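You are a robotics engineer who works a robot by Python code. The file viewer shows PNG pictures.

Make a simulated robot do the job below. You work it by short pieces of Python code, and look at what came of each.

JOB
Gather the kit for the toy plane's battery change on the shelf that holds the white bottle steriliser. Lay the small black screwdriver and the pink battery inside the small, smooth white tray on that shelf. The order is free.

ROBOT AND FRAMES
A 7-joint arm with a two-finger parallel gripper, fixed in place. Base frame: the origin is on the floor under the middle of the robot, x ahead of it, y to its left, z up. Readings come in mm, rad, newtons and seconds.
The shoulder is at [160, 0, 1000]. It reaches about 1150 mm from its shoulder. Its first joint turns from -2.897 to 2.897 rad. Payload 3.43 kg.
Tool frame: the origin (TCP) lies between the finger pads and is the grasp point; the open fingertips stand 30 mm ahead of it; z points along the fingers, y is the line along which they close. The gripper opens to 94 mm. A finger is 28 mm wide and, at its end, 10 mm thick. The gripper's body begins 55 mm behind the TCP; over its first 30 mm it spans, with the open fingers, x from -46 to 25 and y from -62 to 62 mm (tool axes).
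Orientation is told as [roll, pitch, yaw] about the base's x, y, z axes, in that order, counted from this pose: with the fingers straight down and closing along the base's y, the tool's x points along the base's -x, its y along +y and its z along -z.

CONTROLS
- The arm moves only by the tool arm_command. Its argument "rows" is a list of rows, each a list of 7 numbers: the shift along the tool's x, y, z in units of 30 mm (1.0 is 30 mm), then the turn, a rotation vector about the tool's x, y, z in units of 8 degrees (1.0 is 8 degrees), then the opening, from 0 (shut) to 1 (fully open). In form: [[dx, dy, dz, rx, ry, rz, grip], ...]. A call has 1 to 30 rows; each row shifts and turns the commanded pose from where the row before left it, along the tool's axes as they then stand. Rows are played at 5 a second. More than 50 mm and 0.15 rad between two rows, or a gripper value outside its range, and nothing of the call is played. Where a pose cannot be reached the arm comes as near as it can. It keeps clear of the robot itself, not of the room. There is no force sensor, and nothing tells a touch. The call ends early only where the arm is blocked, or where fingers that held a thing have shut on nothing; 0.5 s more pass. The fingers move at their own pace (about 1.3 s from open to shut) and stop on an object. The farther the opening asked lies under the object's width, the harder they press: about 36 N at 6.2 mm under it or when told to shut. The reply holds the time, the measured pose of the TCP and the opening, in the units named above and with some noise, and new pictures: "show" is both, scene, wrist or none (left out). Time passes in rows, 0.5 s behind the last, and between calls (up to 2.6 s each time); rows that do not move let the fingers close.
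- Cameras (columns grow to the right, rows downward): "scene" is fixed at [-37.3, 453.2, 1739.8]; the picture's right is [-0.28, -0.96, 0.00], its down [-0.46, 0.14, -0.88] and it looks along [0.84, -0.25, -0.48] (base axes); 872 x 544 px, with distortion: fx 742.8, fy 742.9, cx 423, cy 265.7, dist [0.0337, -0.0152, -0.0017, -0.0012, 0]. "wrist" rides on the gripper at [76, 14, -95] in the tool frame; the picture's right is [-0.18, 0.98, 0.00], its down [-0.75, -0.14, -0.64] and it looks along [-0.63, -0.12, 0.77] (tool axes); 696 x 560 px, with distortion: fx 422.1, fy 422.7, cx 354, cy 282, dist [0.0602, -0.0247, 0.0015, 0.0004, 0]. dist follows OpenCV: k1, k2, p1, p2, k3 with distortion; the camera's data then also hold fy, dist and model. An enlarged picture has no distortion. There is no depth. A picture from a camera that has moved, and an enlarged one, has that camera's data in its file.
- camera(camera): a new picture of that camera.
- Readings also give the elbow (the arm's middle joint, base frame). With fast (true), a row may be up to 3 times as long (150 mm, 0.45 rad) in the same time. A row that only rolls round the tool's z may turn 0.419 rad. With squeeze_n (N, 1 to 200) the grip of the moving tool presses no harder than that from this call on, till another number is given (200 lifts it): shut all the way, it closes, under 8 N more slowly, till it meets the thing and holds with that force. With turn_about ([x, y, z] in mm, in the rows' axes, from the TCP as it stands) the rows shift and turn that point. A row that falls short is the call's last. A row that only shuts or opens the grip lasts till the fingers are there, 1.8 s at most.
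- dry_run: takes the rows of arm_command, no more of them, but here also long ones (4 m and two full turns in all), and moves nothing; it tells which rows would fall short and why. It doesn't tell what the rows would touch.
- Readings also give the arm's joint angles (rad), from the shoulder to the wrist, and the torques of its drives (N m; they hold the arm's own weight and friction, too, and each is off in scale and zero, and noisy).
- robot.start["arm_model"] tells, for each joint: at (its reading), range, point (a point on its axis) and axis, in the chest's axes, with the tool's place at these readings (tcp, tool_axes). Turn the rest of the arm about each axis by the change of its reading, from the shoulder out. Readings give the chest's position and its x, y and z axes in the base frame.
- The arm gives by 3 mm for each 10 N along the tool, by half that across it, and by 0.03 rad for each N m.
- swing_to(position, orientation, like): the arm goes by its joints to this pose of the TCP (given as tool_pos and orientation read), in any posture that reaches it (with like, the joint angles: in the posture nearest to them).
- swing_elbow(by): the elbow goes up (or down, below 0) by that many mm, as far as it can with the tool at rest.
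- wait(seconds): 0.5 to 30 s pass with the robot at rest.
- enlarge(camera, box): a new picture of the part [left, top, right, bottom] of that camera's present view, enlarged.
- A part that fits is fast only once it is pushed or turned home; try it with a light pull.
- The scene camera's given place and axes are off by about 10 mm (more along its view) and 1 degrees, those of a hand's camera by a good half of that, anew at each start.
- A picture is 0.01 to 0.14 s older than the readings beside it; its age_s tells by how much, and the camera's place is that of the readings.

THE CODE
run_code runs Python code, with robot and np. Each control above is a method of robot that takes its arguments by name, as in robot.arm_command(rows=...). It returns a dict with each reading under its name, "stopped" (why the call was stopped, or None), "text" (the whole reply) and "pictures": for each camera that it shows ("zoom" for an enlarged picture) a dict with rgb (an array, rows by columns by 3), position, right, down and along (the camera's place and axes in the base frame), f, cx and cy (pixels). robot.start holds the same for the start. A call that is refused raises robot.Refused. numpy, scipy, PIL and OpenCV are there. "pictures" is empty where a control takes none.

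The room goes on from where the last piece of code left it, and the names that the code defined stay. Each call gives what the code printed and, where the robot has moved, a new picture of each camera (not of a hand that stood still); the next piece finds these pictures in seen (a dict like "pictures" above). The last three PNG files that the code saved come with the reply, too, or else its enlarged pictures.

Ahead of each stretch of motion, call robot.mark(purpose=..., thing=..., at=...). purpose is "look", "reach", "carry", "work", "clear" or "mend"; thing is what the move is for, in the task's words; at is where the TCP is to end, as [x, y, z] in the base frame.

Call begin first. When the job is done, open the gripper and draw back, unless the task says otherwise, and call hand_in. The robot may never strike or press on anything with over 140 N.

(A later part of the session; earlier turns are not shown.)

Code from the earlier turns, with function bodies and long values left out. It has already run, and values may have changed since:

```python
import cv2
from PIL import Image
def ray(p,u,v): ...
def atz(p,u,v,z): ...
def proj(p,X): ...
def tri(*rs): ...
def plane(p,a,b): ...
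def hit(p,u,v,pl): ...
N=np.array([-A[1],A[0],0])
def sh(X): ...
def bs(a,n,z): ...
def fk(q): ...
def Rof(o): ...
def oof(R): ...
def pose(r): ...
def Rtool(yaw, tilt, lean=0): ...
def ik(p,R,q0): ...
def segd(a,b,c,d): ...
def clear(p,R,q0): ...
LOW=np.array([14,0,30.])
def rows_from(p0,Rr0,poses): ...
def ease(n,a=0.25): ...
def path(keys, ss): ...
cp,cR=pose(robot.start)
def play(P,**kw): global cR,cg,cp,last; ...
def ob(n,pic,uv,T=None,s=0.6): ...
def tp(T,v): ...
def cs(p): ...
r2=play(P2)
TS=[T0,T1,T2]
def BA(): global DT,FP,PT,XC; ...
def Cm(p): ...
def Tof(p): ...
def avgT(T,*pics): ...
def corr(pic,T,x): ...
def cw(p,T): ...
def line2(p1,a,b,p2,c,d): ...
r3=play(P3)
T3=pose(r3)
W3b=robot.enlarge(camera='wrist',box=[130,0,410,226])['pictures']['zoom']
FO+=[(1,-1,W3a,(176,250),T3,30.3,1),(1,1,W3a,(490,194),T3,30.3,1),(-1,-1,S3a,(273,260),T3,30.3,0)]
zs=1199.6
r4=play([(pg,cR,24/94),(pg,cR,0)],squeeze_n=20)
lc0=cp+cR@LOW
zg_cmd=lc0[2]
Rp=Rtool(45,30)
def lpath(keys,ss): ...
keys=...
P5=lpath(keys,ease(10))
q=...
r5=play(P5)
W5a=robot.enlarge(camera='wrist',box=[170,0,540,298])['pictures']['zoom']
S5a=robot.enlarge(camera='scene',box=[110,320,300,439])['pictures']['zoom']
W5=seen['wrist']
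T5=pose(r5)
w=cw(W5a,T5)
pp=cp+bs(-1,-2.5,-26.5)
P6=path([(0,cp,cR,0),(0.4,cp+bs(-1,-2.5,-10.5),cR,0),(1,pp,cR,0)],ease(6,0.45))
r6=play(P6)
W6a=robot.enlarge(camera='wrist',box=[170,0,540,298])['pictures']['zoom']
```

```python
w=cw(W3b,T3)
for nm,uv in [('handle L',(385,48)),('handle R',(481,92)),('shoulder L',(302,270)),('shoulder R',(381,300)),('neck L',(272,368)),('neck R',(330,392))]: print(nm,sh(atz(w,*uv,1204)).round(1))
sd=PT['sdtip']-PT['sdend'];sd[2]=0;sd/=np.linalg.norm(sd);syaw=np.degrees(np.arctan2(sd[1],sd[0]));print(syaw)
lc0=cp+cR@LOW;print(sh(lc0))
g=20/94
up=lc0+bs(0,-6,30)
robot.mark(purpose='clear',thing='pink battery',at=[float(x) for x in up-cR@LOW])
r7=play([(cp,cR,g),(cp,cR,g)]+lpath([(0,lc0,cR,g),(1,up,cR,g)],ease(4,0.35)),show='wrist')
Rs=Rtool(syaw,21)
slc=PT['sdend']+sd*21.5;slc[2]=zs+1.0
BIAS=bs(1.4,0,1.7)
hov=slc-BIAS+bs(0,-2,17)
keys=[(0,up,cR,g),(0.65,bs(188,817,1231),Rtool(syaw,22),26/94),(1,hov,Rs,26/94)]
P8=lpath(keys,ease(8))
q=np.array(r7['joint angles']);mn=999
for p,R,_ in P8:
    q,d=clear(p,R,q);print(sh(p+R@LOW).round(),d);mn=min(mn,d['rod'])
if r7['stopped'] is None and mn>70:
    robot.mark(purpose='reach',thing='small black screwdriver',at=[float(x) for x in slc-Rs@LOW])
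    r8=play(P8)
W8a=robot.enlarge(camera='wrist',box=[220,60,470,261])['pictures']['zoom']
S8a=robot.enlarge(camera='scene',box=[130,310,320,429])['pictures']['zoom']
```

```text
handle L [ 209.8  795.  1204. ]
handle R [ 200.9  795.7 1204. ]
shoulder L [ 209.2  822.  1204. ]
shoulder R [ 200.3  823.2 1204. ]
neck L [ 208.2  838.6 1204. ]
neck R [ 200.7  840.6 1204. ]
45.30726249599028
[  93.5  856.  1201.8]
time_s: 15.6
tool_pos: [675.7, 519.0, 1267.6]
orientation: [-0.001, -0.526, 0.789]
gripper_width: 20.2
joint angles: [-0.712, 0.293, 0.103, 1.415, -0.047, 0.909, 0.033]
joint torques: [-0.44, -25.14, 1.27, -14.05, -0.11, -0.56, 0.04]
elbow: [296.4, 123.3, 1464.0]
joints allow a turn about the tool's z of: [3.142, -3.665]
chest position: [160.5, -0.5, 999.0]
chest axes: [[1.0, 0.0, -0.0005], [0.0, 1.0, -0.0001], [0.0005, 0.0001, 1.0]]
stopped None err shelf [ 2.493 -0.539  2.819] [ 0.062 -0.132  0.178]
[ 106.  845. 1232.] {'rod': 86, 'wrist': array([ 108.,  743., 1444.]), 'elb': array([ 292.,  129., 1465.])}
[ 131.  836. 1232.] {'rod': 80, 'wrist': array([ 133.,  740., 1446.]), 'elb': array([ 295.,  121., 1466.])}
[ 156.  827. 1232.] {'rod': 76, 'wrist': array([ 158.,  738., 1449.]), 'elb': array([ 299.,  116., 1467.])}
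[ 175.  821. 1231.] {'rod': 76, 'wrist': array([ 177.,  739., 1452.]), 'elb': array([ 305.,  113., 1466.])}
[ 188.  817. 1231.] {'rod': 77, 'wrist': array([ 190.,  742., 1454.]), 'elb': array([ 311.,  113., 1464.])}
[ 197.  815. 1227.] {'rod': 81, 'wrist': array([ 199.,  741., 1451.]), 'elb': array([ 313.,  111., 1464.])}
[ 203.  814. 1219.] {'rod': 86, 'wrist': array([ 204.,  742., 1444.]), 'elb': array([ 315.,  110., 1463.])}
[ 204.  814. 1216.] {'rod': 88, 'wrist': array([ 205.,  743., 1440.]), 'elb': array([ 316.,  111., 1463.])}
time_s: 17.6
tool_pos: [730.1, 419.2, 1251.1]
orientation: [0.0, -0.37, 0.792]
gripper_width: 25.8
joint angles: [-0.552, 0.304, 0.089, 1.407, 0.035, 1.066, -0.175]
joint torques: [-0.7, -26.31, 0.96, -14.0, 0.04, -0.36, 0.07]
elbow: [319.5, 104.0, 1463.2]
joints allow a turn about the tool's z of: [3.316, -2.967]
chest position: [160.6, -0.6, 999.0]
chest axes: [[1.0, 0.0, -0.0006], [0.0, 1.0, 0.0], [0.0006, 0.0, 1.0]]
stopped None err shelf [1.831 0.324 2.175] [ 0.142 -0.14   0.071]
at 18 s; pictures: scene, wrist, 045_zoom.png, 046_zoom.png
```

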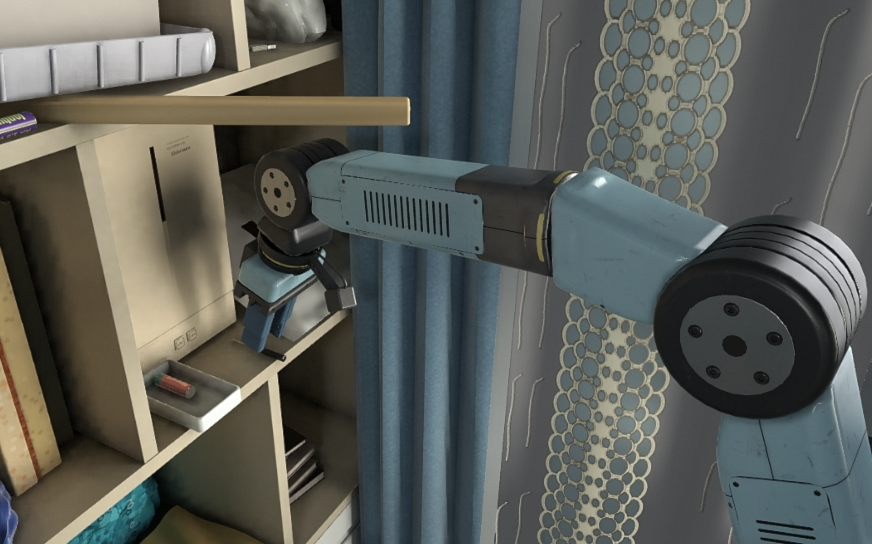

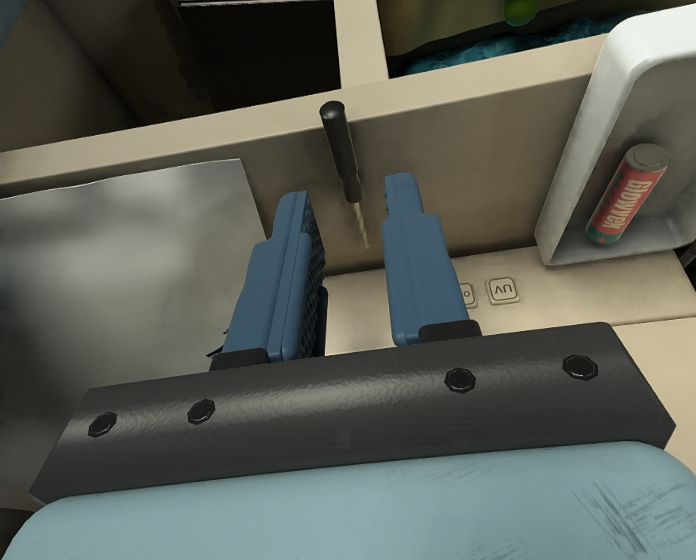

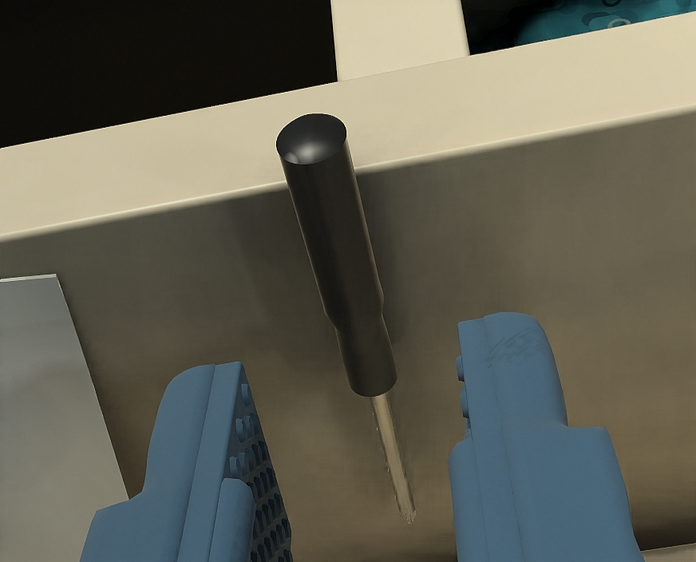

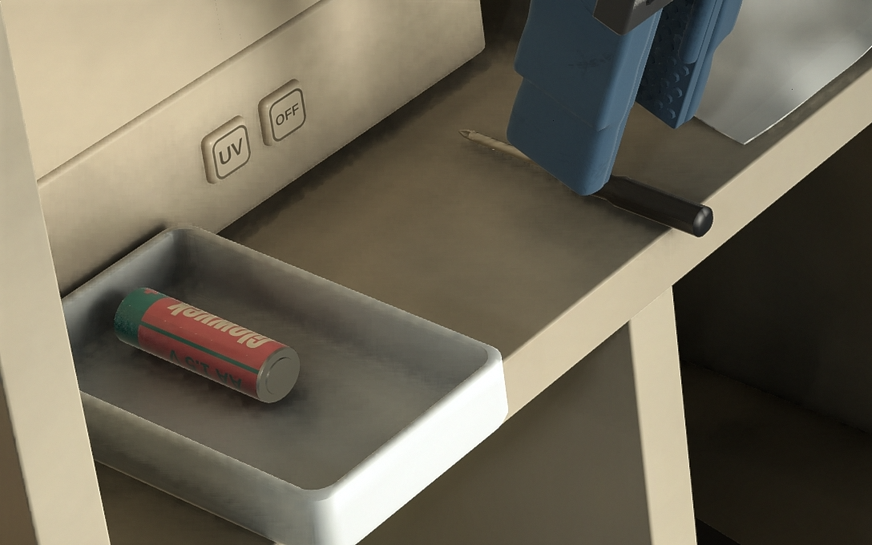

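```python
W8=seen['wrist'];T8=pose(r8);avgT(T8,W8,W8a);TS.append(T8)
ob('sdtip',W8a,(411,526),T8);ob('bag',W8a,(56,275),T8);ob('ldR',W8a,(339,82),T8,1);ob('ldL',W8a,(468,55),T8,1);ob('UV',W8,(503,291),T8,1);ob('sdend',W8a,(311,135),T8,1.5)
ob('batT',W8,(648,157),T8,1);ob('batT',S8a,(280,375))
FO+=[(1,-1,W8a,(242,362),T8,26,1),(1,1,W8a,(457,322),T8,26,1),(1,-1,S8a,(676,128),T8,26,0)]
BA()
print('low corner',sh(tp(T8,LOW)),'cmd',sh(cp+cR@LOW))
w=cw(W8a,T8)
for nm,uv in [('handle L',(277,149)),('handle R',(347,132)),('shoulder L',(326,312)),('shoulder R',(384,302)),('neck L',(352,388)),('neck R',(397,380))]: print(nm,sh(atz(w,*uv,1204)).round(1))
print(sh(hit(w,20,237,(N,PT['ldR']@N+0.5))),sh(hit(w,400,165,(N,PT['ldR']@N))))
```

```text
cams [-0.805 -5.219 -4.498] [-0.674  0.329  0.879] [ 5.546  1.435 -9.841] [-0.179 -0.508  0.198] [ 0.12  -0.128 -0.035]
[[-0.02   0.098 -0.044 -0.     0.    -0.001]
 [ 0.061 -0.094  0.155  0.001 -0.    -0.001]
 [-0.05  -0.138  0.452  0.001  0.     0.   ]
 [ 0.083  0.181 -0.362 -0.    -0.    -0.   ]
 [ 0.112 -0.223 -0.118 -0.    -0.     0.   ]
 [-0.183  0.197 -0.066 -0.     0.001  0.001]]
OFF [ 161.   896.6 1227.8] [0.9 0.6 0.7]
UV [ 141.3  896.  1228.1] [0.6 0.6 0.6]
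bag [ 244.2  812.8 1199.4] [0.8 0.6 0.9]
bat- [ 181.8  828.2 1206.9] [0.4 0.7 0.7]
bat5 [  96.5  838.  1236.2] [1.3 0.8 1.2]
batT [  95.4  835.  1210.5] [0.6 0.8 0.8]
divL [  -0.3  801.8 1200.2] [0.7 0.7 0.8]
divR [  16.2  802.4 1199.7] [0.6 0.7 0.8]
ldL [ 185.3  805.4 1180.2] [0.7 0.7 0.9]
ldR [ 202.9  805.6 1180.5] [0.7 0.6 1. ]
ldfoot [202.5 807.9 852.8] [4.4 2.9 6.2]
sdend [ 205.7  794.3 1203.8] [0.7 0.6 0.9]
sdtip [ 204.   879.1 1204.1] [0.6 0.6 0.7]
[[0.2, -0.6], [0.4, 0.2], [-0.0, -0.0], [0.2, 0.9], [0.2, 0.3], [-0.4, -0.3], [-0.5, -0.2], [0.2, 0.6], [-0.5, -0.6], [0.2, -0.1], [0.1, 0.7], [-0.7, 0.4], [0.1, -0.1], [0.1, -0.3], [0.4, -0.3], [-0.0, -0.9], [-0.1, 0.2], [0.2, 0.1], [-0.2, -0.2], [-0.2, -0.2], [-0.3, -0.3], [0.2, 0.2], [-0.2, 0.9], [0.1, -0.5], [-0.0, -0.3], [0.4, 0.2], [-0.1, -0.5], [-0.3, -0.1], [-0.0, -0.4], [0.4, 0.5], [-0.2, -0.4], [-0.1, -0.4], [0.1, 1.1], [-0.0, 0.0], [0.0, 0.0], [0.6, -0.8], [-0.3, -0.0], [-0.0, 0.2], [0.3, 0.6], [0.4, -0.6], [-0.3, 0.0], [0.0, 0.2], [0.2, 0.4], [-0.1, -0.2], [-0.6, -0.2], [0.7, 0.2], [-0.3, -0.4], [-1.0, -0.1], [1.6, 0.4], [-0.4, -0.2], [0.2, 0.2], [-0.3, 0.1], [0.0, -0.1], [-0.0, 0.1], [0.1, 0.8], [-0.5, 0.0], [0.3, 0.5], [-0.0, 0.6], [0.3, -0.2], [-0.0, -0.4], [-0.3, 0.2], [-0.7, -0.1], [0.6, -0.1], [0.1, -0.5]]
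low corner [ 205.7    813.737 1217.978] cmd [ 203.845  813.748 1215.9  ]
handle L [ 210.1  795.3 1204. ]
handle R [ 201.6  794.7 1204. ]
shoulder L [ 209.5  823.2 1204. ]
shoulder R [ 201.3  823.  1204. ]
neck L [ 208.6  839.9 1204. ]
neck R [ 201.7  839.6 1204. ]
[ 246.624  806.099 1198.779] [ 196.349  805.599 1198.222]
at 18 s; pictures: none, as the robot has not moved
```

```python
ps=cp+bs(-0.3,0.8,-17.7)
robot.mark(purpose='reach',thing='small black screwdriver',at=[float(x) for x in ps])
r9=play(path([(0,cp,cR,cg),(1,ps,cR,20/94)],ease(4,0.45)))
W9a=robot.enlarge(camera='wrist',box=[220,90,470,291])['pictures']['zoom']
S9a=robot.enlarge(camera='scene',box=[190,300,335,391])['pictures']['zoom']
T9=pose(r9);avgT(T9,W9a);print(sh(tp(T9,LOW)))
```

```text
time_s: 18.6
tool_pos: [729.6, 419.5, 1233.8]
orientation: [0.001, -0.369, 0.792]
gripper_width: 20.0
joint angles: [-0.55, 0.309, 0.089, 1.44, 0.035, 1.03, -0.175]
joint torques: [-0.37, -25.62, 1.11, -13.6, 0.04, -0.46, 0.0]
elbow: [322.8, 101.7, 1460.2]
joints allow a turn about the tool's z of: [3.84, -3.491]
chest position: [160.6, -0.6, 999.0]
chest axes: [[1.0, 0.0, -0.0006], [0.0, 1.0, -0.0001], [0.0006, 0.0001, 1.0]]
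stopped None err shelf [ 1.568 -0.627  2.575] [ 0.139 -0.062  0.092]
[ 204.832  814.484 1200.951]
at 19 s; pictures: scene, wrist, 049_zoom.png, 050_zoom.png
```

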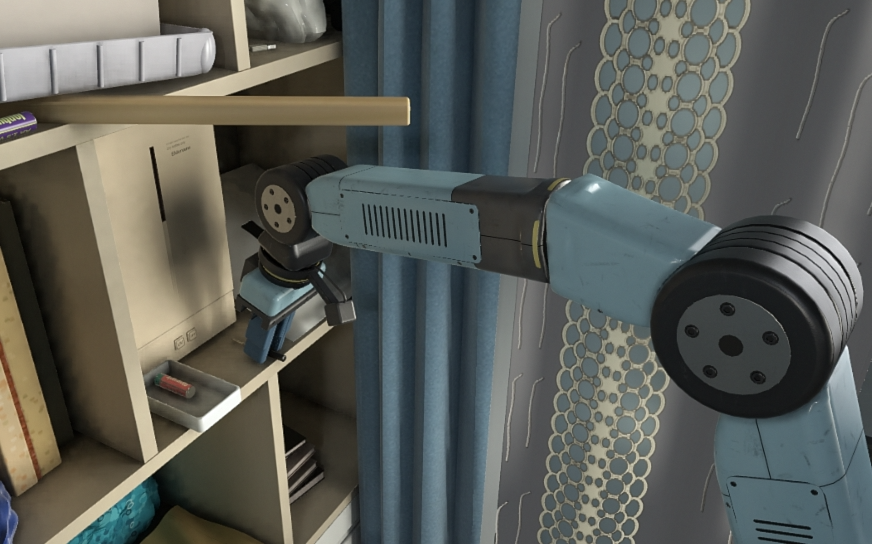

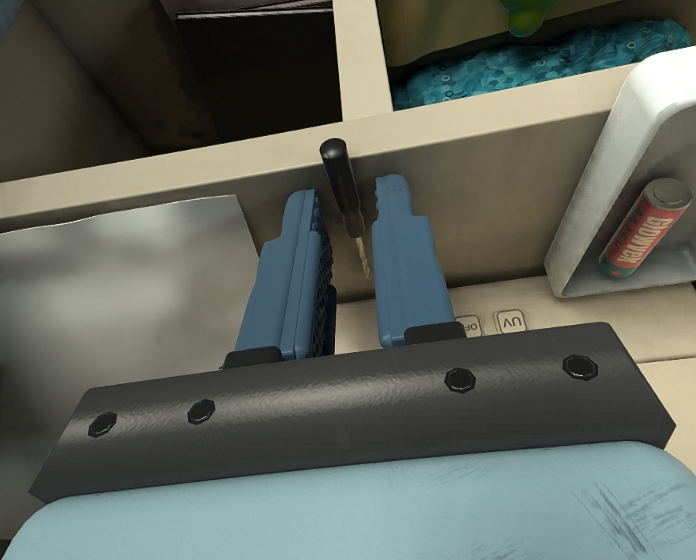

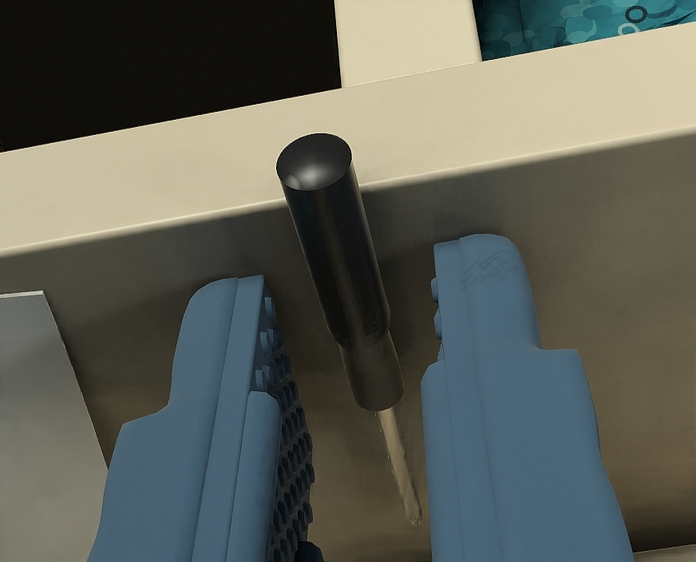

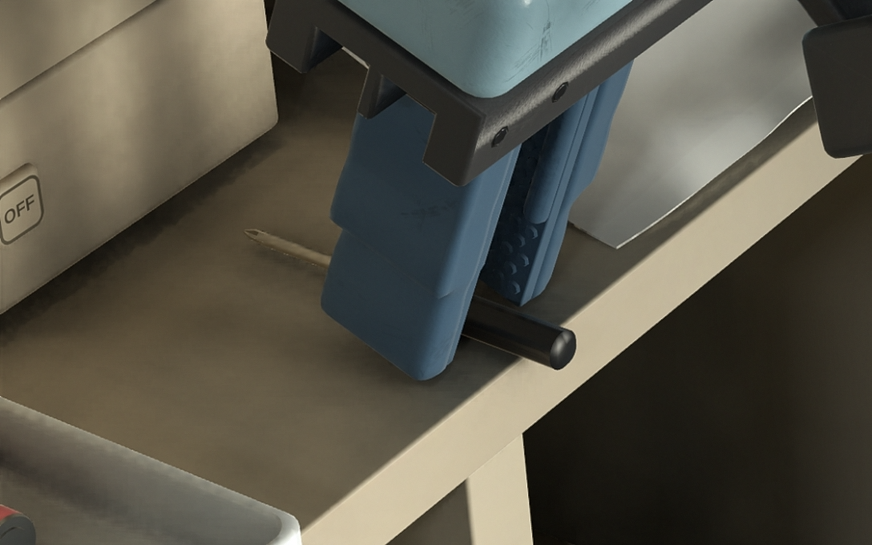

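```python
ps=cp+bs(0.3,0,-0.6)
r10=play([(ps,cR,16/94),(ps,cR,0)],squeeze_n=18)
W10a=robot.enlarge(camera='wrist',box=[220,90,470,291])['pictures']['zoom']
S10a=robot.enlarge(camera='scene',box=[130,310,320,429])['pictures']['zoom']
T10=pose(r10);avgT(T10,W10a);print(sh(tp(T10,LOW)))
```

```text
time_s: 19.8
tool_pos: [729.6, 419.2, 1233.5]
orientation: [0.001, -0.369, 0.792]
gripper_width: 7.5
joint angles: [-0.55, 0.309, 0.091, 1.44, 0.037, 1.031, -0.175]
joint torques: [-0.61, -25.17, 1.47, -13.06, 0.26, -0.19, 0.0]
elbow: [322.8, 101.7, 1460.2]
joints allow a turn about the tool's z of: [3.84, -3.491]
chest position: [160.5, -0.6, 999.0]
chest axes: [[1.0, 0.0, -0.0005], [0.0, 1.0, 0.0], [0.0005, 0.0, 1.0]]
stopped None err shelf [ 1.484 -0.836  2.875] [ 0.139 -0.062  0.092]
[ 205.025  814.262 1200.689]
at 20 s; pictures: scene, wrist, 053_zoom.png, 054_zoom.png
```

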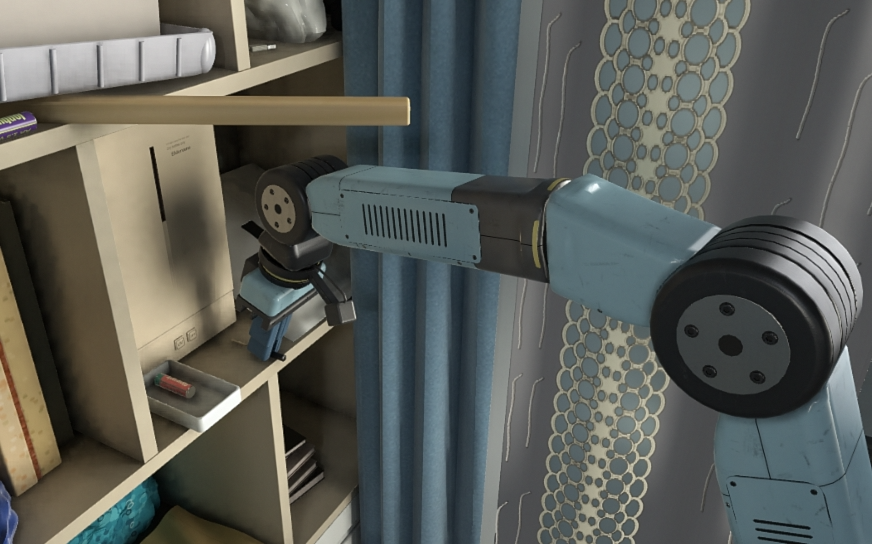

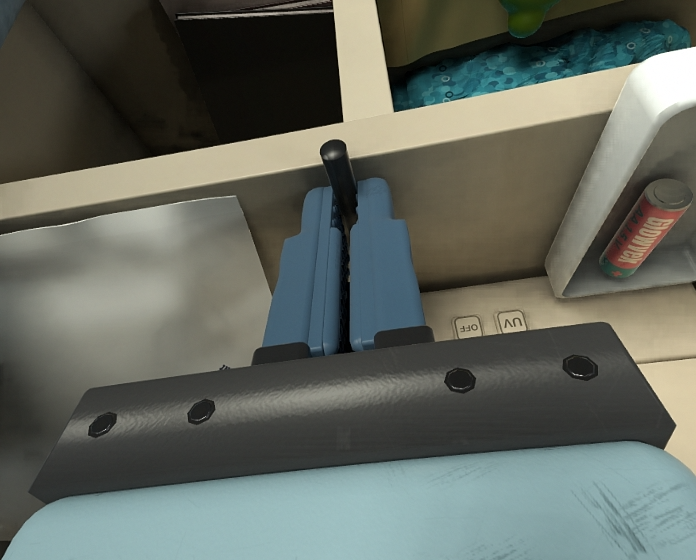

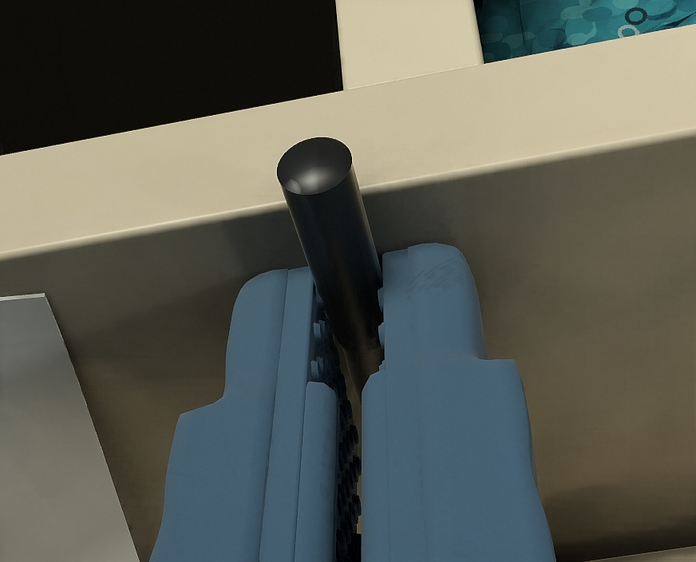

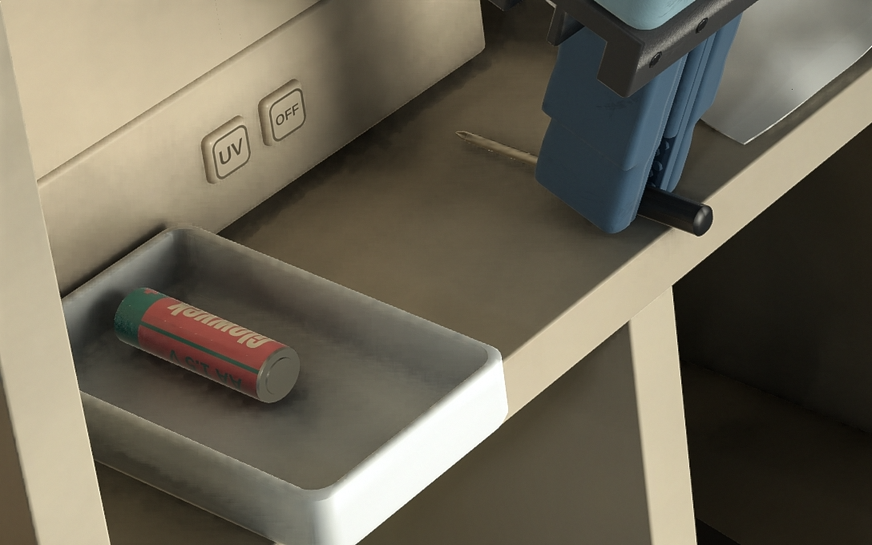

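```python
T6=pose(r6);avgT(T6,W6a);w=cw(W6a,T6)
for nm,uv in [('F in',(30,128)),('F in',(540,18)),('L in',(583,50)),('L out',(606,30)),('L out',(541,450)),('R in',(5,162))]: print(nm,sh(atz(w,*uv,1219.6)).round(1))
lc0=cp+cR@LOW;zs_cmd=lc0[2];print(sh(lc0))
Rq=Rtool(45,25)
keys=[(0,lc0,cR,0),(0.25,lc0+bs(-7,0,26),cR,0),(0.5,bs(152,814.5,zs_cmd+35),Rtool(45,23),0),(1,bs(78,814,zs_cmd+30),Rq,0)]
P11=lpath(keys,ease(11))
q=np.array(r10['joint angles']);mn=999
for p,R,_ in P11:
    q,d=clear(p,R,q);print(sh(p+R@LOW).round(),d);mn=min(mn,d['rod'])
assert mn>68
robot.mark(purpose='carry',thing='small black screwdriver',at=[float(x) for x in bs(79,811,1205.5)-Rq@LOW])
r11=play(P11)
W11a=robot.enlarge(camera='wrist',box=[130,0,530,322])['pictures']['zoom']
S11a=robot.enlarge(camera='scene',box=[120,335,280,435])['pictures']['zoom']
```

```text
F in [ 116.2  786.9 1219.6]
F in [  65.6  785.9 1219.6]
L in [  61.1  790.3 1219.6]
L out [  59.2  788.6 1219.6]
L out [  56.8  885.7 1219.6]
R in [ 120.8  790.4 1219.6]
[ 203.845  814.548 1197.6  ]
[ 204.  815. 1203.] {'rod': 95, 'wrist': array([ 205.,  743., 1427.]), 'elb': array([ 317.,  112., 1462.])}
[ 202.  815. 1212.] {'rod': 90, 'wrist': array([ 204.,  743., 1436.]), 'elb': array([ 316.,  112., 1462.])}
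[ 198.  815. 1222.] {'rod': 83, 'wrist': array([ 200.,  743., 1446.]), 'elb': array([ 315.,  112., 1463.])}
[ 186.  815. 1228.] {'rod': 78, 'wrist': array([ 188.,  741., 1452.]), 'elb': array([ 309.,  112., 1464.])}
[ 163.  815. 1232.] {'rod': 73, 'wrist': array([ 164.,  737., 1454.]), 'elb': array([ 300.,  114., 1467.])}
[ 143.  814. 1233.] {'rod': 74, 'wrist': array([ 144.,  735., 1454.]), 'elb': array([ 294.,  116., 1468.])}
[ 125.  814. 1232.] {'rod': 77, 'wrist': array([ 127.,  733., 1453.]), 'elb': array([ 289.,  118., 1469.])}
[ 109.  814. 1232.] {'rod': 80, 'wrist': array([ 110.,  731., 1452.]), 'elb': array([ 284.,  120., 1470.])}
[  93.  814. 1230.] {'rod': 84, 'wrist': array([  95.,  729., 1450.]), 'elb': array([ 280.,  122., 1470.])}
[  83.  814. 1229.] {'rod': 88, 'wrist': array([  84.,  728., 1448.]), 'elb': array([ 277.,  123., 1471.])}
[  78.  814. 1228.] {'rod': 90, 'wrist': array([  80.,  727., 1447.]), 'elb': array([ 276.,  124., 1471.])}
time_s: 21.7
tool_pos: [666.5, 483.6, 1266.2]
orientation: [-0.005, -0.417, 0.786]
gripper_width: 0.0
joint angles: [-0.674, 0.269, 0.115, 1.431, -0.04, 1.028, 0.009]
joint torques: [0.12, -23.76, 0.18, -13.9, -0.06, -0.44, 0.06]
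elbow: [290.9, 114.1, 1468.8]
joints allow a turn about the tool's z of: [3.142, -3.142]
chest position: [160.5, -0.5, 999.1]
chest axes: [[1.0, 0.0, -0.0004], [0.0, 1.0, -0.0001], [0.0004, 0.0001, 1.0]]
stopped in row 8: the held thing left the tool; the commanded pose is now the measured one
stopped stopped in row 8: the held thing left the tool; the commanded pose is now the measured one err shelf [37.117  1.367  5.494] [-0.968  0.599 -0.084]
at 22 s; pictures: scene, wrist, 057_zoom.png, 058_zoom.png
```

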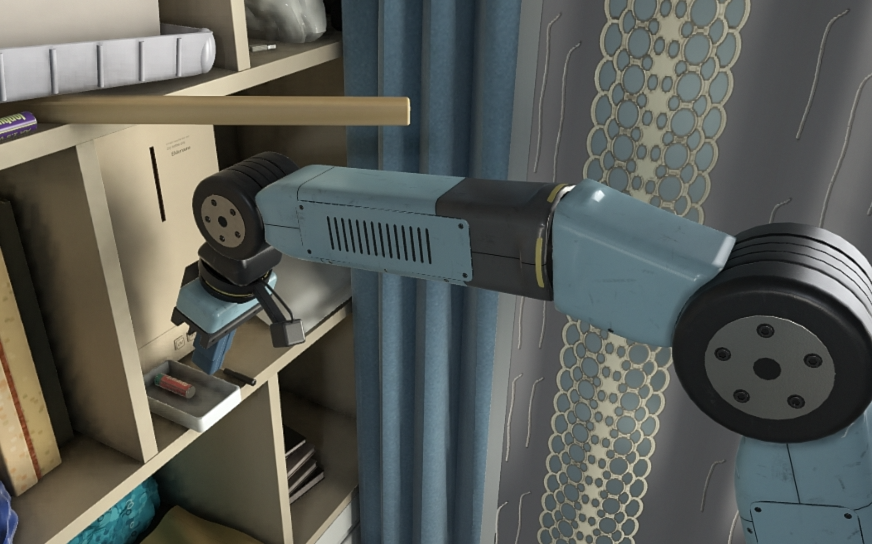

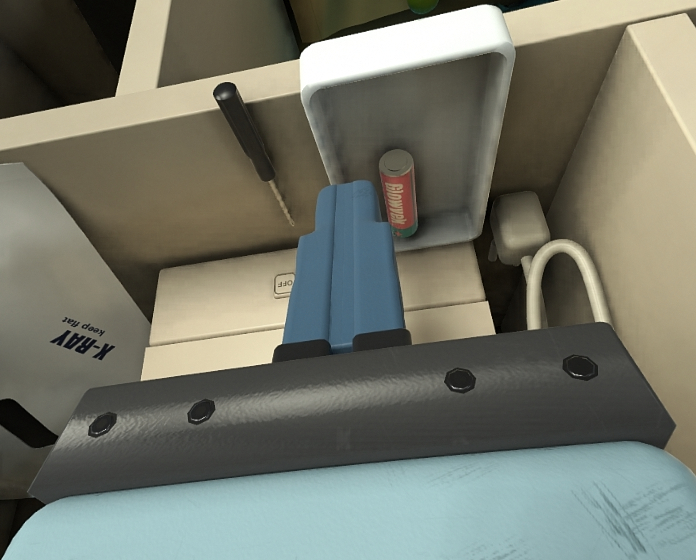

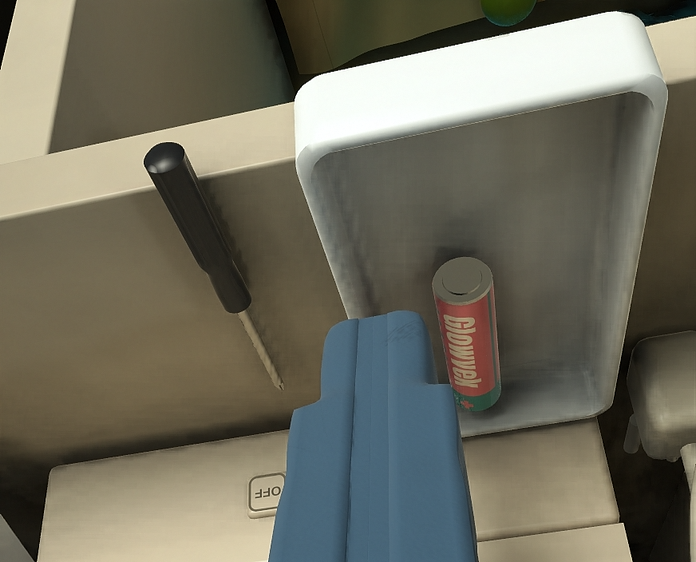

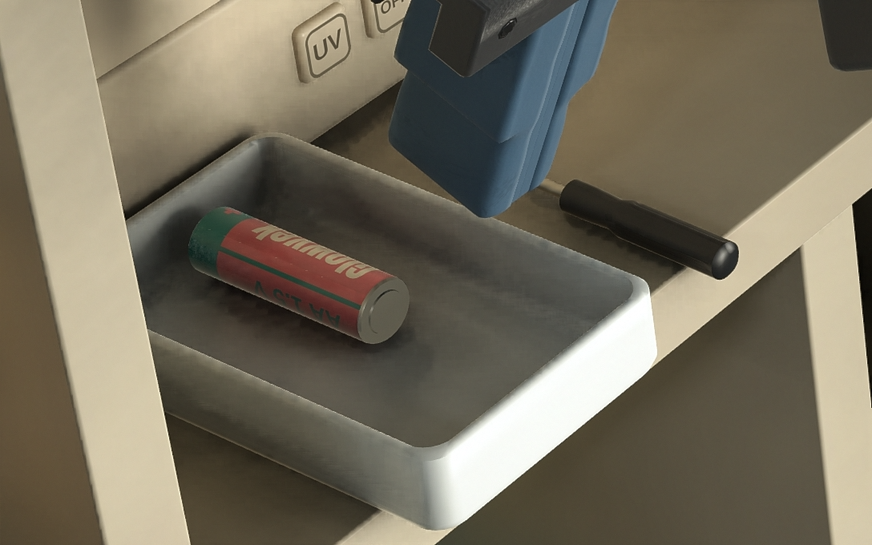

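```python
W11=seen['wrist'];T11=pose(r11);avgT(T11,W11,W11a);TS.append(T11)
cp,cR,cg=T11[0].copy(),T11[1].copy(),0
W11b=robot.enlarge(camera='wrist',box=[160,75,355,232])['pictures']['zoom']
W11c=robot.enlarge(camera='wrist',box=[180,75,296,168])['pictures']['zoom']
S11b=robot.enlarge(camera='scene',box=[190,345,290,408])['pictures']['zoom']
print(sh(tp(T11,LOW)))
```

```text
[ 114.786  814.827 1233.504]
at 22 s; pictures: 060_zoom.png, 061_zoom.png, 062_zoom.png
```

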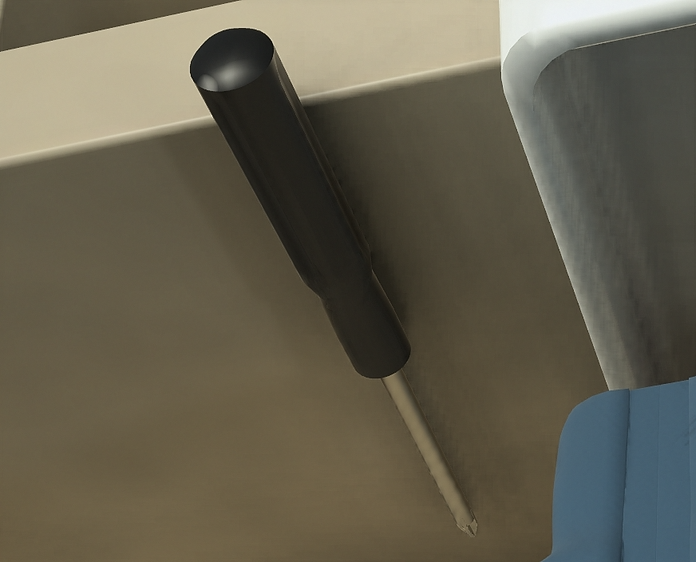

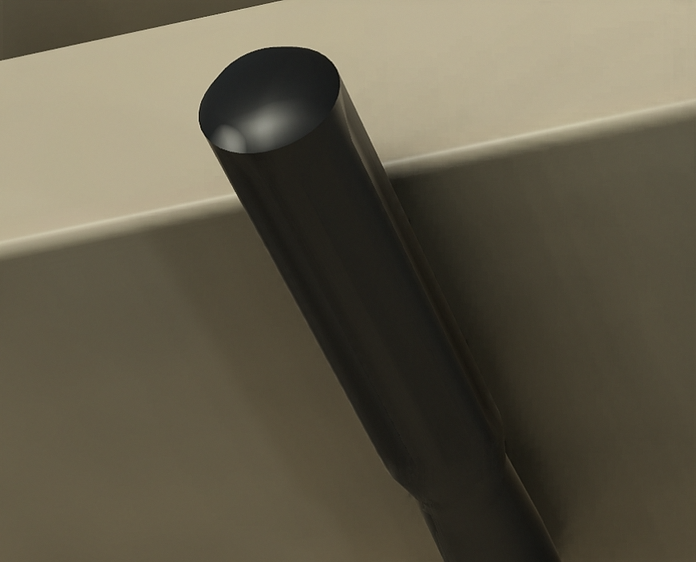

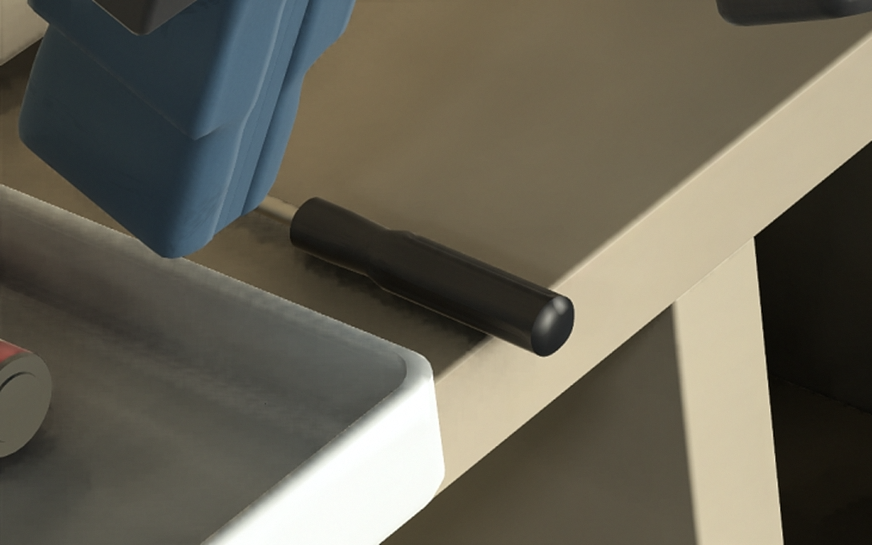

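```python
ob('ldR',W11,(116,97),T11,1);ob('ldL',W11a,(48,155),T11,1);ob('batT',W11a,(463,277),T11);ob('divR',W11,(627,26),T11,1.5);ob('bag',W11,(22,163),T11,1.5)
ob('sdend2',W11b,(231,55),T11,1);ob('sdend2',S11b,(556,326))
import io,contextlib
with contextlib.redirect_stdout(io.StringIO()): BA()
print({k:sh(PT[k]).round(1) for k in ('sdend2','batT','ldL','bag')},DT[-1])
w=cw(W11b,T11)
e2=PT['sdend2'];t2=atz(w,475,537,1204);print(sh(t2),np.linalg.norm(t2-e2))
sd=t2-e2;sd[2]=0;sd/=np.linalg.norm(sd);syaw=np.degrees(np.arctan2(sd[1],sd[0]));print(syaw)
for nm,uv in [('handle L',(191,77)),('handle R',(273,44)),('shoulder L',(305,280)),('shoulder R',(371,255)),('neck L',(354,368)),('neck R',(410,347))]: print(nm,sh(atz(w,*uv,1204)).round(1))
print('edge',[sh(atz(w,*uv,1199.3)).round(1) for uv in [(5,165),(210,123),(305,102),(495,62)]])
q=np.array(r11['joint angles'])
for tilt in (0,4,8):
    for c in (bs(152,796,1199),bs(150,798,1228),bs(120,798,1228),bs(83,798,1226)):
        R=Rtool(syaw,tilt);print(tilt,clear(c-R@LOW,R,q)[1])
```

```text
{'sdend2': array([ 150.4,  793. , 1204.3]), 'batT': array([  95.3,  835. , 1210.2]), 'ldL': array([ 185.4,  805.6, 1180. ]), 'bag': array([ 244.3,  812.6, 1199.6])} [-0.282 -0.094  0.115  0.     0.001 -0.   ]
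[ 151.357  878.211 1204.   ] 85.20641829319588
43.34731412513196
handle L [ 155.4  795.  1204. ]
handle R [ 146.3  793.1 1204. ]
shoulder L [ 155.2  823.4 1204. ]
shoulder R [ 146.8  821.4 1204. ]
neck L [ 155.2  839.  1204. ]
neck R [ 147.4  837.  1204. ]
edge [array([ 181.1,  804.8, 1199.3]), array([ 158.1,  804.3, 1199.3]), array([ 147.7,  804. , 1199.3]), array([ 127.4,  803.5, 1199.3])]
0 {'rod': 92, 'wrist': array([ 152.,  810., 1434.]), 'elb': array([ 352.,  164., 1432.])}
0 {'rod': 79, 'wrist': array([ 150.,  812., 1463.]), 'elb': array([ 353.,  167., 1430.])}
0 {'rod': 80, 'wrist': array([ 120.,  812., 1463.]), 'elb': array([ 345.,  174., 1431.])}
0 {'rod': 82, 'wrist': array([  83.,  812., 1461.]), 'elb': array([ 336.,  184., 1431.])}
4 {'rod': 89, 'wrist': array([ 152.,  794., 1434.]), 'elb': array([ 339.,  153., 1441.])}
4 {'rod': 75, 'wrist': array([ 150.,  796., 1463.]), 'elb': array([ 341.,  155., 1440.])}
4 {'rod': 76, 'wrist': array([ 120.,  796., 1463.]), 'elb': array([ 333.,  162., 1441.])}
4 {'rod': 80, 'wrist': array([  83.,  796., 1461.]), 'elb': array([ 324.,  172., 1440.])}
8 {'rod': 87, 'wrist': array([ 152.,  777., 1434.]), 'elb': array([ 327.,  143., 1450.])}
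8 {'rod': 72, 'wrist': array([ 150.,  779., 1463.]), 'elb': array([ 328.,  144., 1449.])}
8 {'rod': 74, 'wrist': array([ 120.,  779., 1463.]), 'elb': array([ 321.,  151., 1449.])}
8 {'rod': 79, 'wrist': array([  83.,  779., 1461.]), 'elb': array([ 312.,  160., 1449.])}
at 22 s; pictures: none, as the robot has not moved
```

```python
lc0=cp+cR@LOW
Rs=Rtool(syaw,4)
fin=bs(150.7,795,1201.5)
keys=[(0,lc0,cR,14/94),(0.45,bs(146,798,1229),Rtool(syaw,8),19/94),(0.68,bs(150.7,795,1217),Rs,19/94),(1,fin,Rs,19/94)]
P12=lpath(keys,ease(9,0.3));print([sh(p+R@LOW).round() for p,R,_ in P12])
robot.mark(purpose='mend',thing='small black screwdriver',at=[float(x) for x in bs(150.7,795,1198.8)-Rs@LOW])
r12=play(P12)
W12a=robot.enlarge(camera='wrist',box=[220,110,470,311])['pictures']['zoom']
S12a=robot.enlarge(camera='scene',box=[165,325,310,416])['pictures']['zoom']
T12=pose(r12);avgT(T12,W12a);print(sh(tp(T12,LOW)))
```

```text
[array([ 120.,  812., 1233.]), array([ 129.,  808., 1233.]), array([ 139.,  802., 1232.]), array([ 145.,  798., 1229.]), array([ 149.,  796., 1224.]), array([ 151.,  795., 1215.]), array([ 151.,  795., 1208.]), array([ 151.,  795., 1204.]), array([ 151.,  795., 1202.])]
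time_s: 23.9
tool_pos: [684.6, 451.6, 1232.7]
orientation: [-0.005, -0.071, 0.76]
gripper_width: 17.0
joint angles: [-0.646, 0.4, 0.099, 1.276, -0.042, 1.396, -0.016]
joint torques: [-0.55, -29.38, 1.43, -13.43, -0.04, -0.11, 0.14]
elbow: [343.7, 144.5, 1438.9]
joints allow a turn about the tool's z of: [3.316, -3.665]
chest position: [160.6, -0.5, 999.0]
chest axes: [[1.0, 0.0, -0.0006], [0.0, 1.0, -0.0001], [0.0006, 0.0001, 1.0]]
stopped None err shelf [-0.126 -0.705  0.296] [-0.161 -0.246  0.177]
[ 150.482  794.115 1201.381]
at 24 s; pictures: scene, wrist, 064_zoom.png, 065_zoom.png
```

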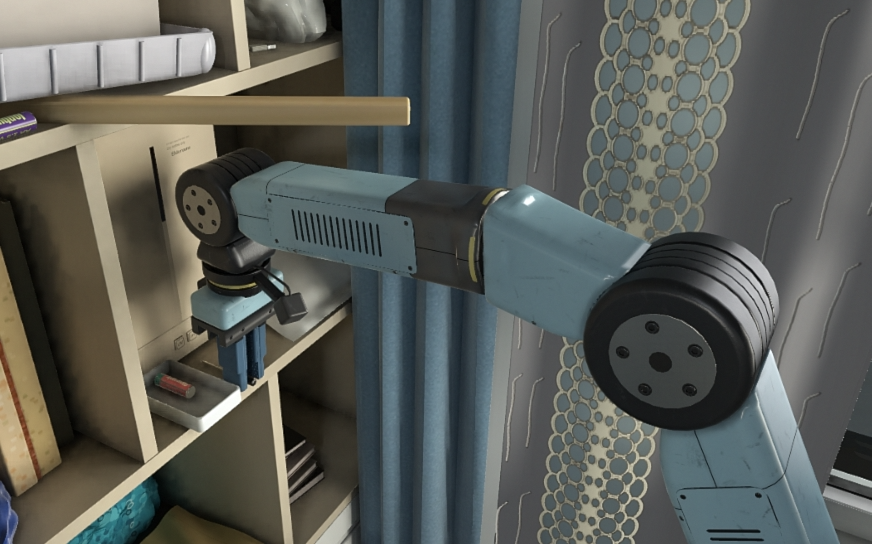

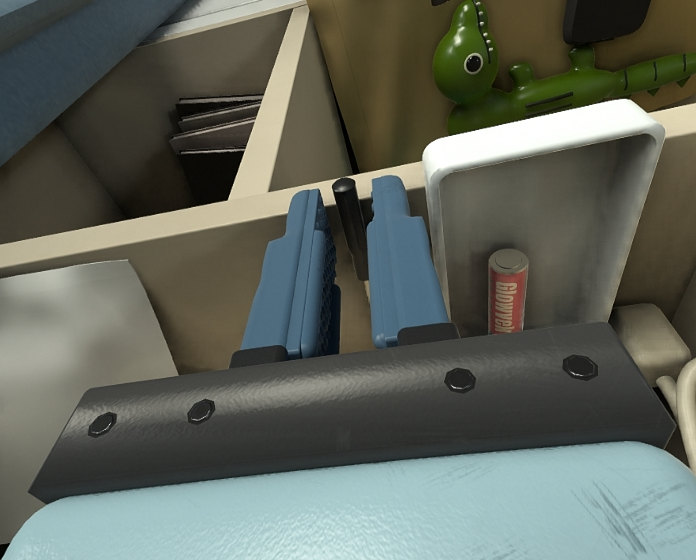

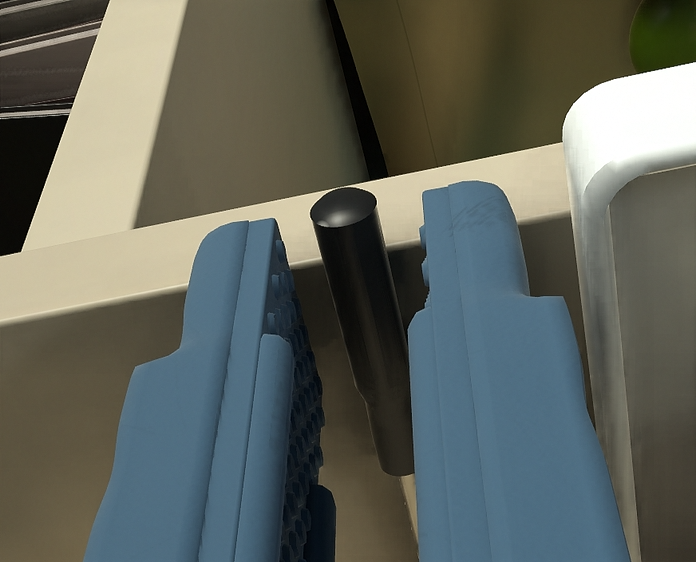

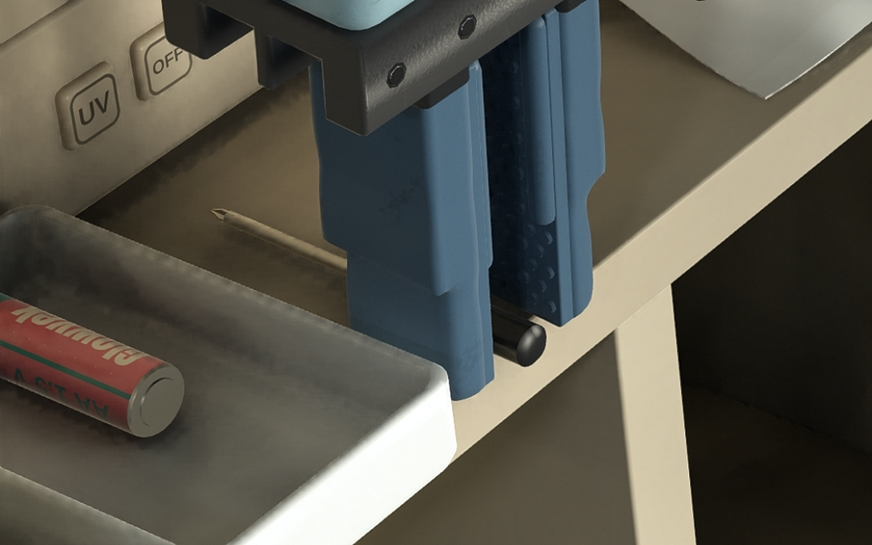

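```python
ps=cp+bs(0.2,0.8,-2.8)
r13=play([(cp+bs(0.1,0.5,-1.8),cR,cg),(ps,cR,cg),(ps,cR,0)],squeeze_n=10)
W13a=robot.enlarge(camera='wrist',box=[220,110,470,311])['pictures']['zoom']
S13a=robot.enlarge(camera='scene',box=[165,325,310,416])['pictures']['zoom']
T13=pose(r13);avgT(T13,W13a);print(sh(tp(T13,LOW)))
```

```text
time_s: 25.4
tool_pos: [684.9, 453.1, 1230.1]
orientation: [-0.002, -0.067, 0.76]
gripper_width: 7.2
joint angles: [-0.644, 0.405, 0.101, 1.274, -0.04, 1.396, -0.019]
joint torques: [0.69, -27.22, 0.58, -13.55, -0.14, -0.23, 0.06]
elbow: [343.5, 144.5, 1439.8]
joints allow a turn about the tool's z of: [3.316, -3.665]
chest position: [160.5, -0.6, 999.1]
chest axes: [[1.0, 0.0, -0.0005], [0.0, 1.0, 0.0], [0.0005, 0.0, 1.0]]
stopped None err shelf [-1.197 -0.247  0.496] [-0.194  0.038  0.19 ]
[ 150.324  795.402 1199.22 ]
at 25 s; pictures: scene, wrist, 068_zoom.png, 069_zoom.png
```

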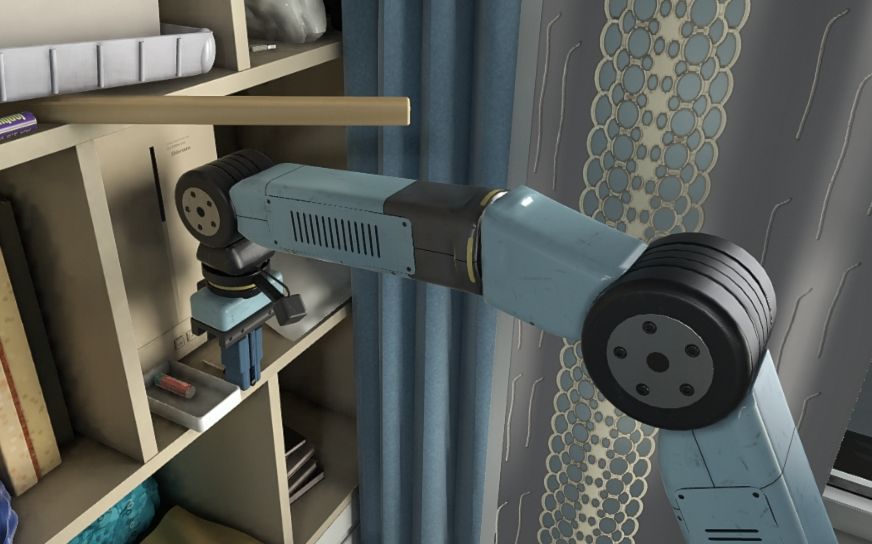

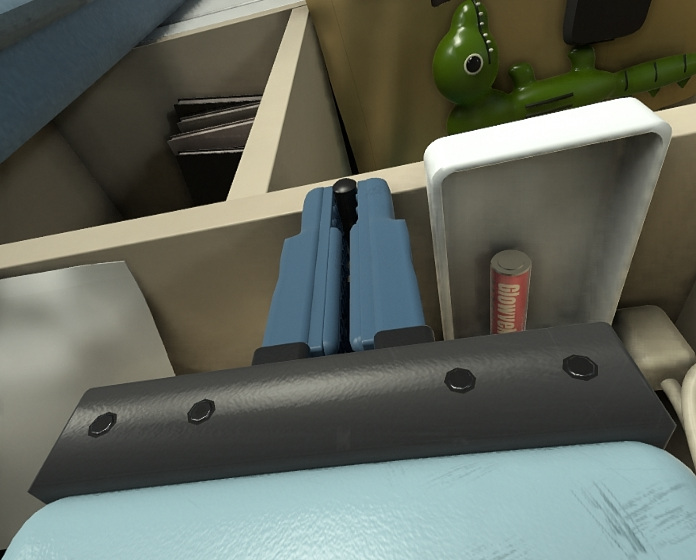

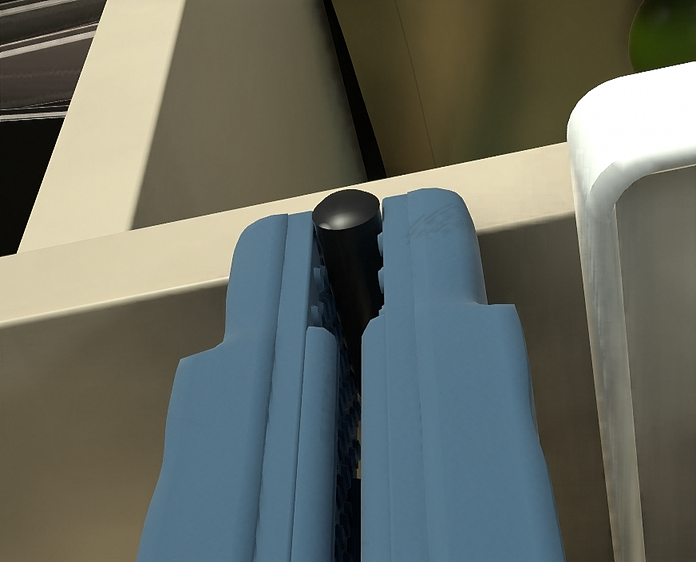

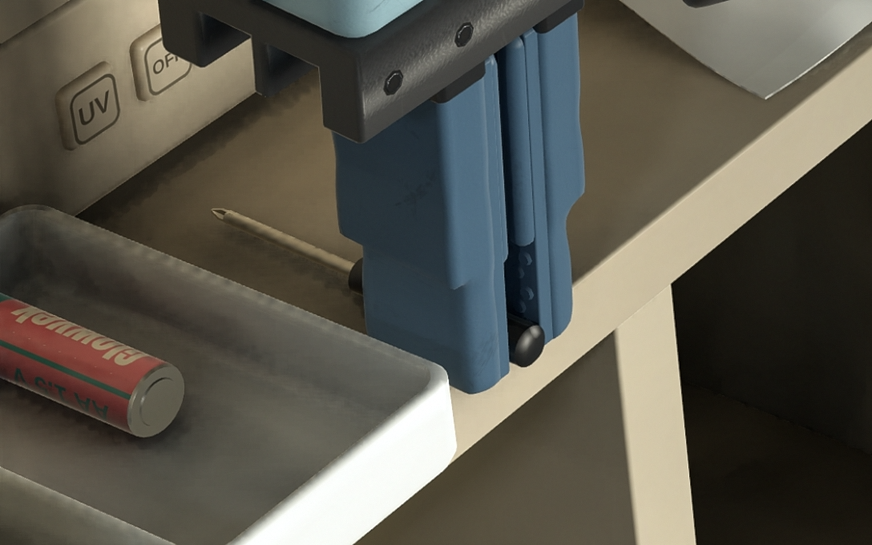

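```python
robot.mark(purpose='carry',thing='small black screwdriver',at=[float(x) for x in bs(83,799,1203)-Rtool(49,4)@LOW])
r14=play([(cp+bs(0,0.5,3),cR,0),(cp+bs(0,2.5,7),cR,0)],show='wrist')
W14a=robot.enlarge(camera='wrist',box=[220,110,470,311])['pictures']['zoom']
S14a=robot.enlarge(camera='scene',box=[165,325,310,416])['pictures']['zoom']
T14=pose(r14);avgT(T14,W14a);print(sh(tp(T14,LOW)))
tipT=T13[1].T@(atz(cs(S13a),212,210,1204)-T13[0]);print(tipT,proj(cs(S14a),tp(T14,tipT)))
im=np.hstack([cv2.resize(p['rgb'][160:300,280:420],None,fx=3,fy=3,interpolation=cv2.INTER_CUBIC) for p in (W13a,W14a)])
Image.fromarray(im).save('cmp.png');Image.fromarray(S14a['rgb']).save('s14.png')
```

```text
time_s: 26.3
tool_pos: [687.1, 454.9, 1237.5]
orientation: [-0.003, -0.067, 0.76]
gripper_width: 7.1
joint angles: [-0.646, 0.41, 0.101, 1.253, -0.042, 1.414, -0.017]
joint torques: [-0.74, -29.34, 1.09, -13.39, 0.03, -0.04, 0.08]
elbow: [347.0, 146.4, 1438.8]
joints allow a turn about the tool's z of: [3.316, -3.491]
chest position: [160.6, -0.6, 999.0]
chest axes: [[1.0, 0.0, -0.0006], [0.0, 1.0, -0.0001], [0.0006, 0.0001, 1.0]]
stopped None err shelf [-0.963  0.086  0.896] [-0.235 -0.001  0.186]
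[ 150.076  797.966 1206.292]
[-68.787   0.221  30.746] [[197.214 177.472]]
at 26 s; pictures: scene, wrist, cmp.png, s14.png
```

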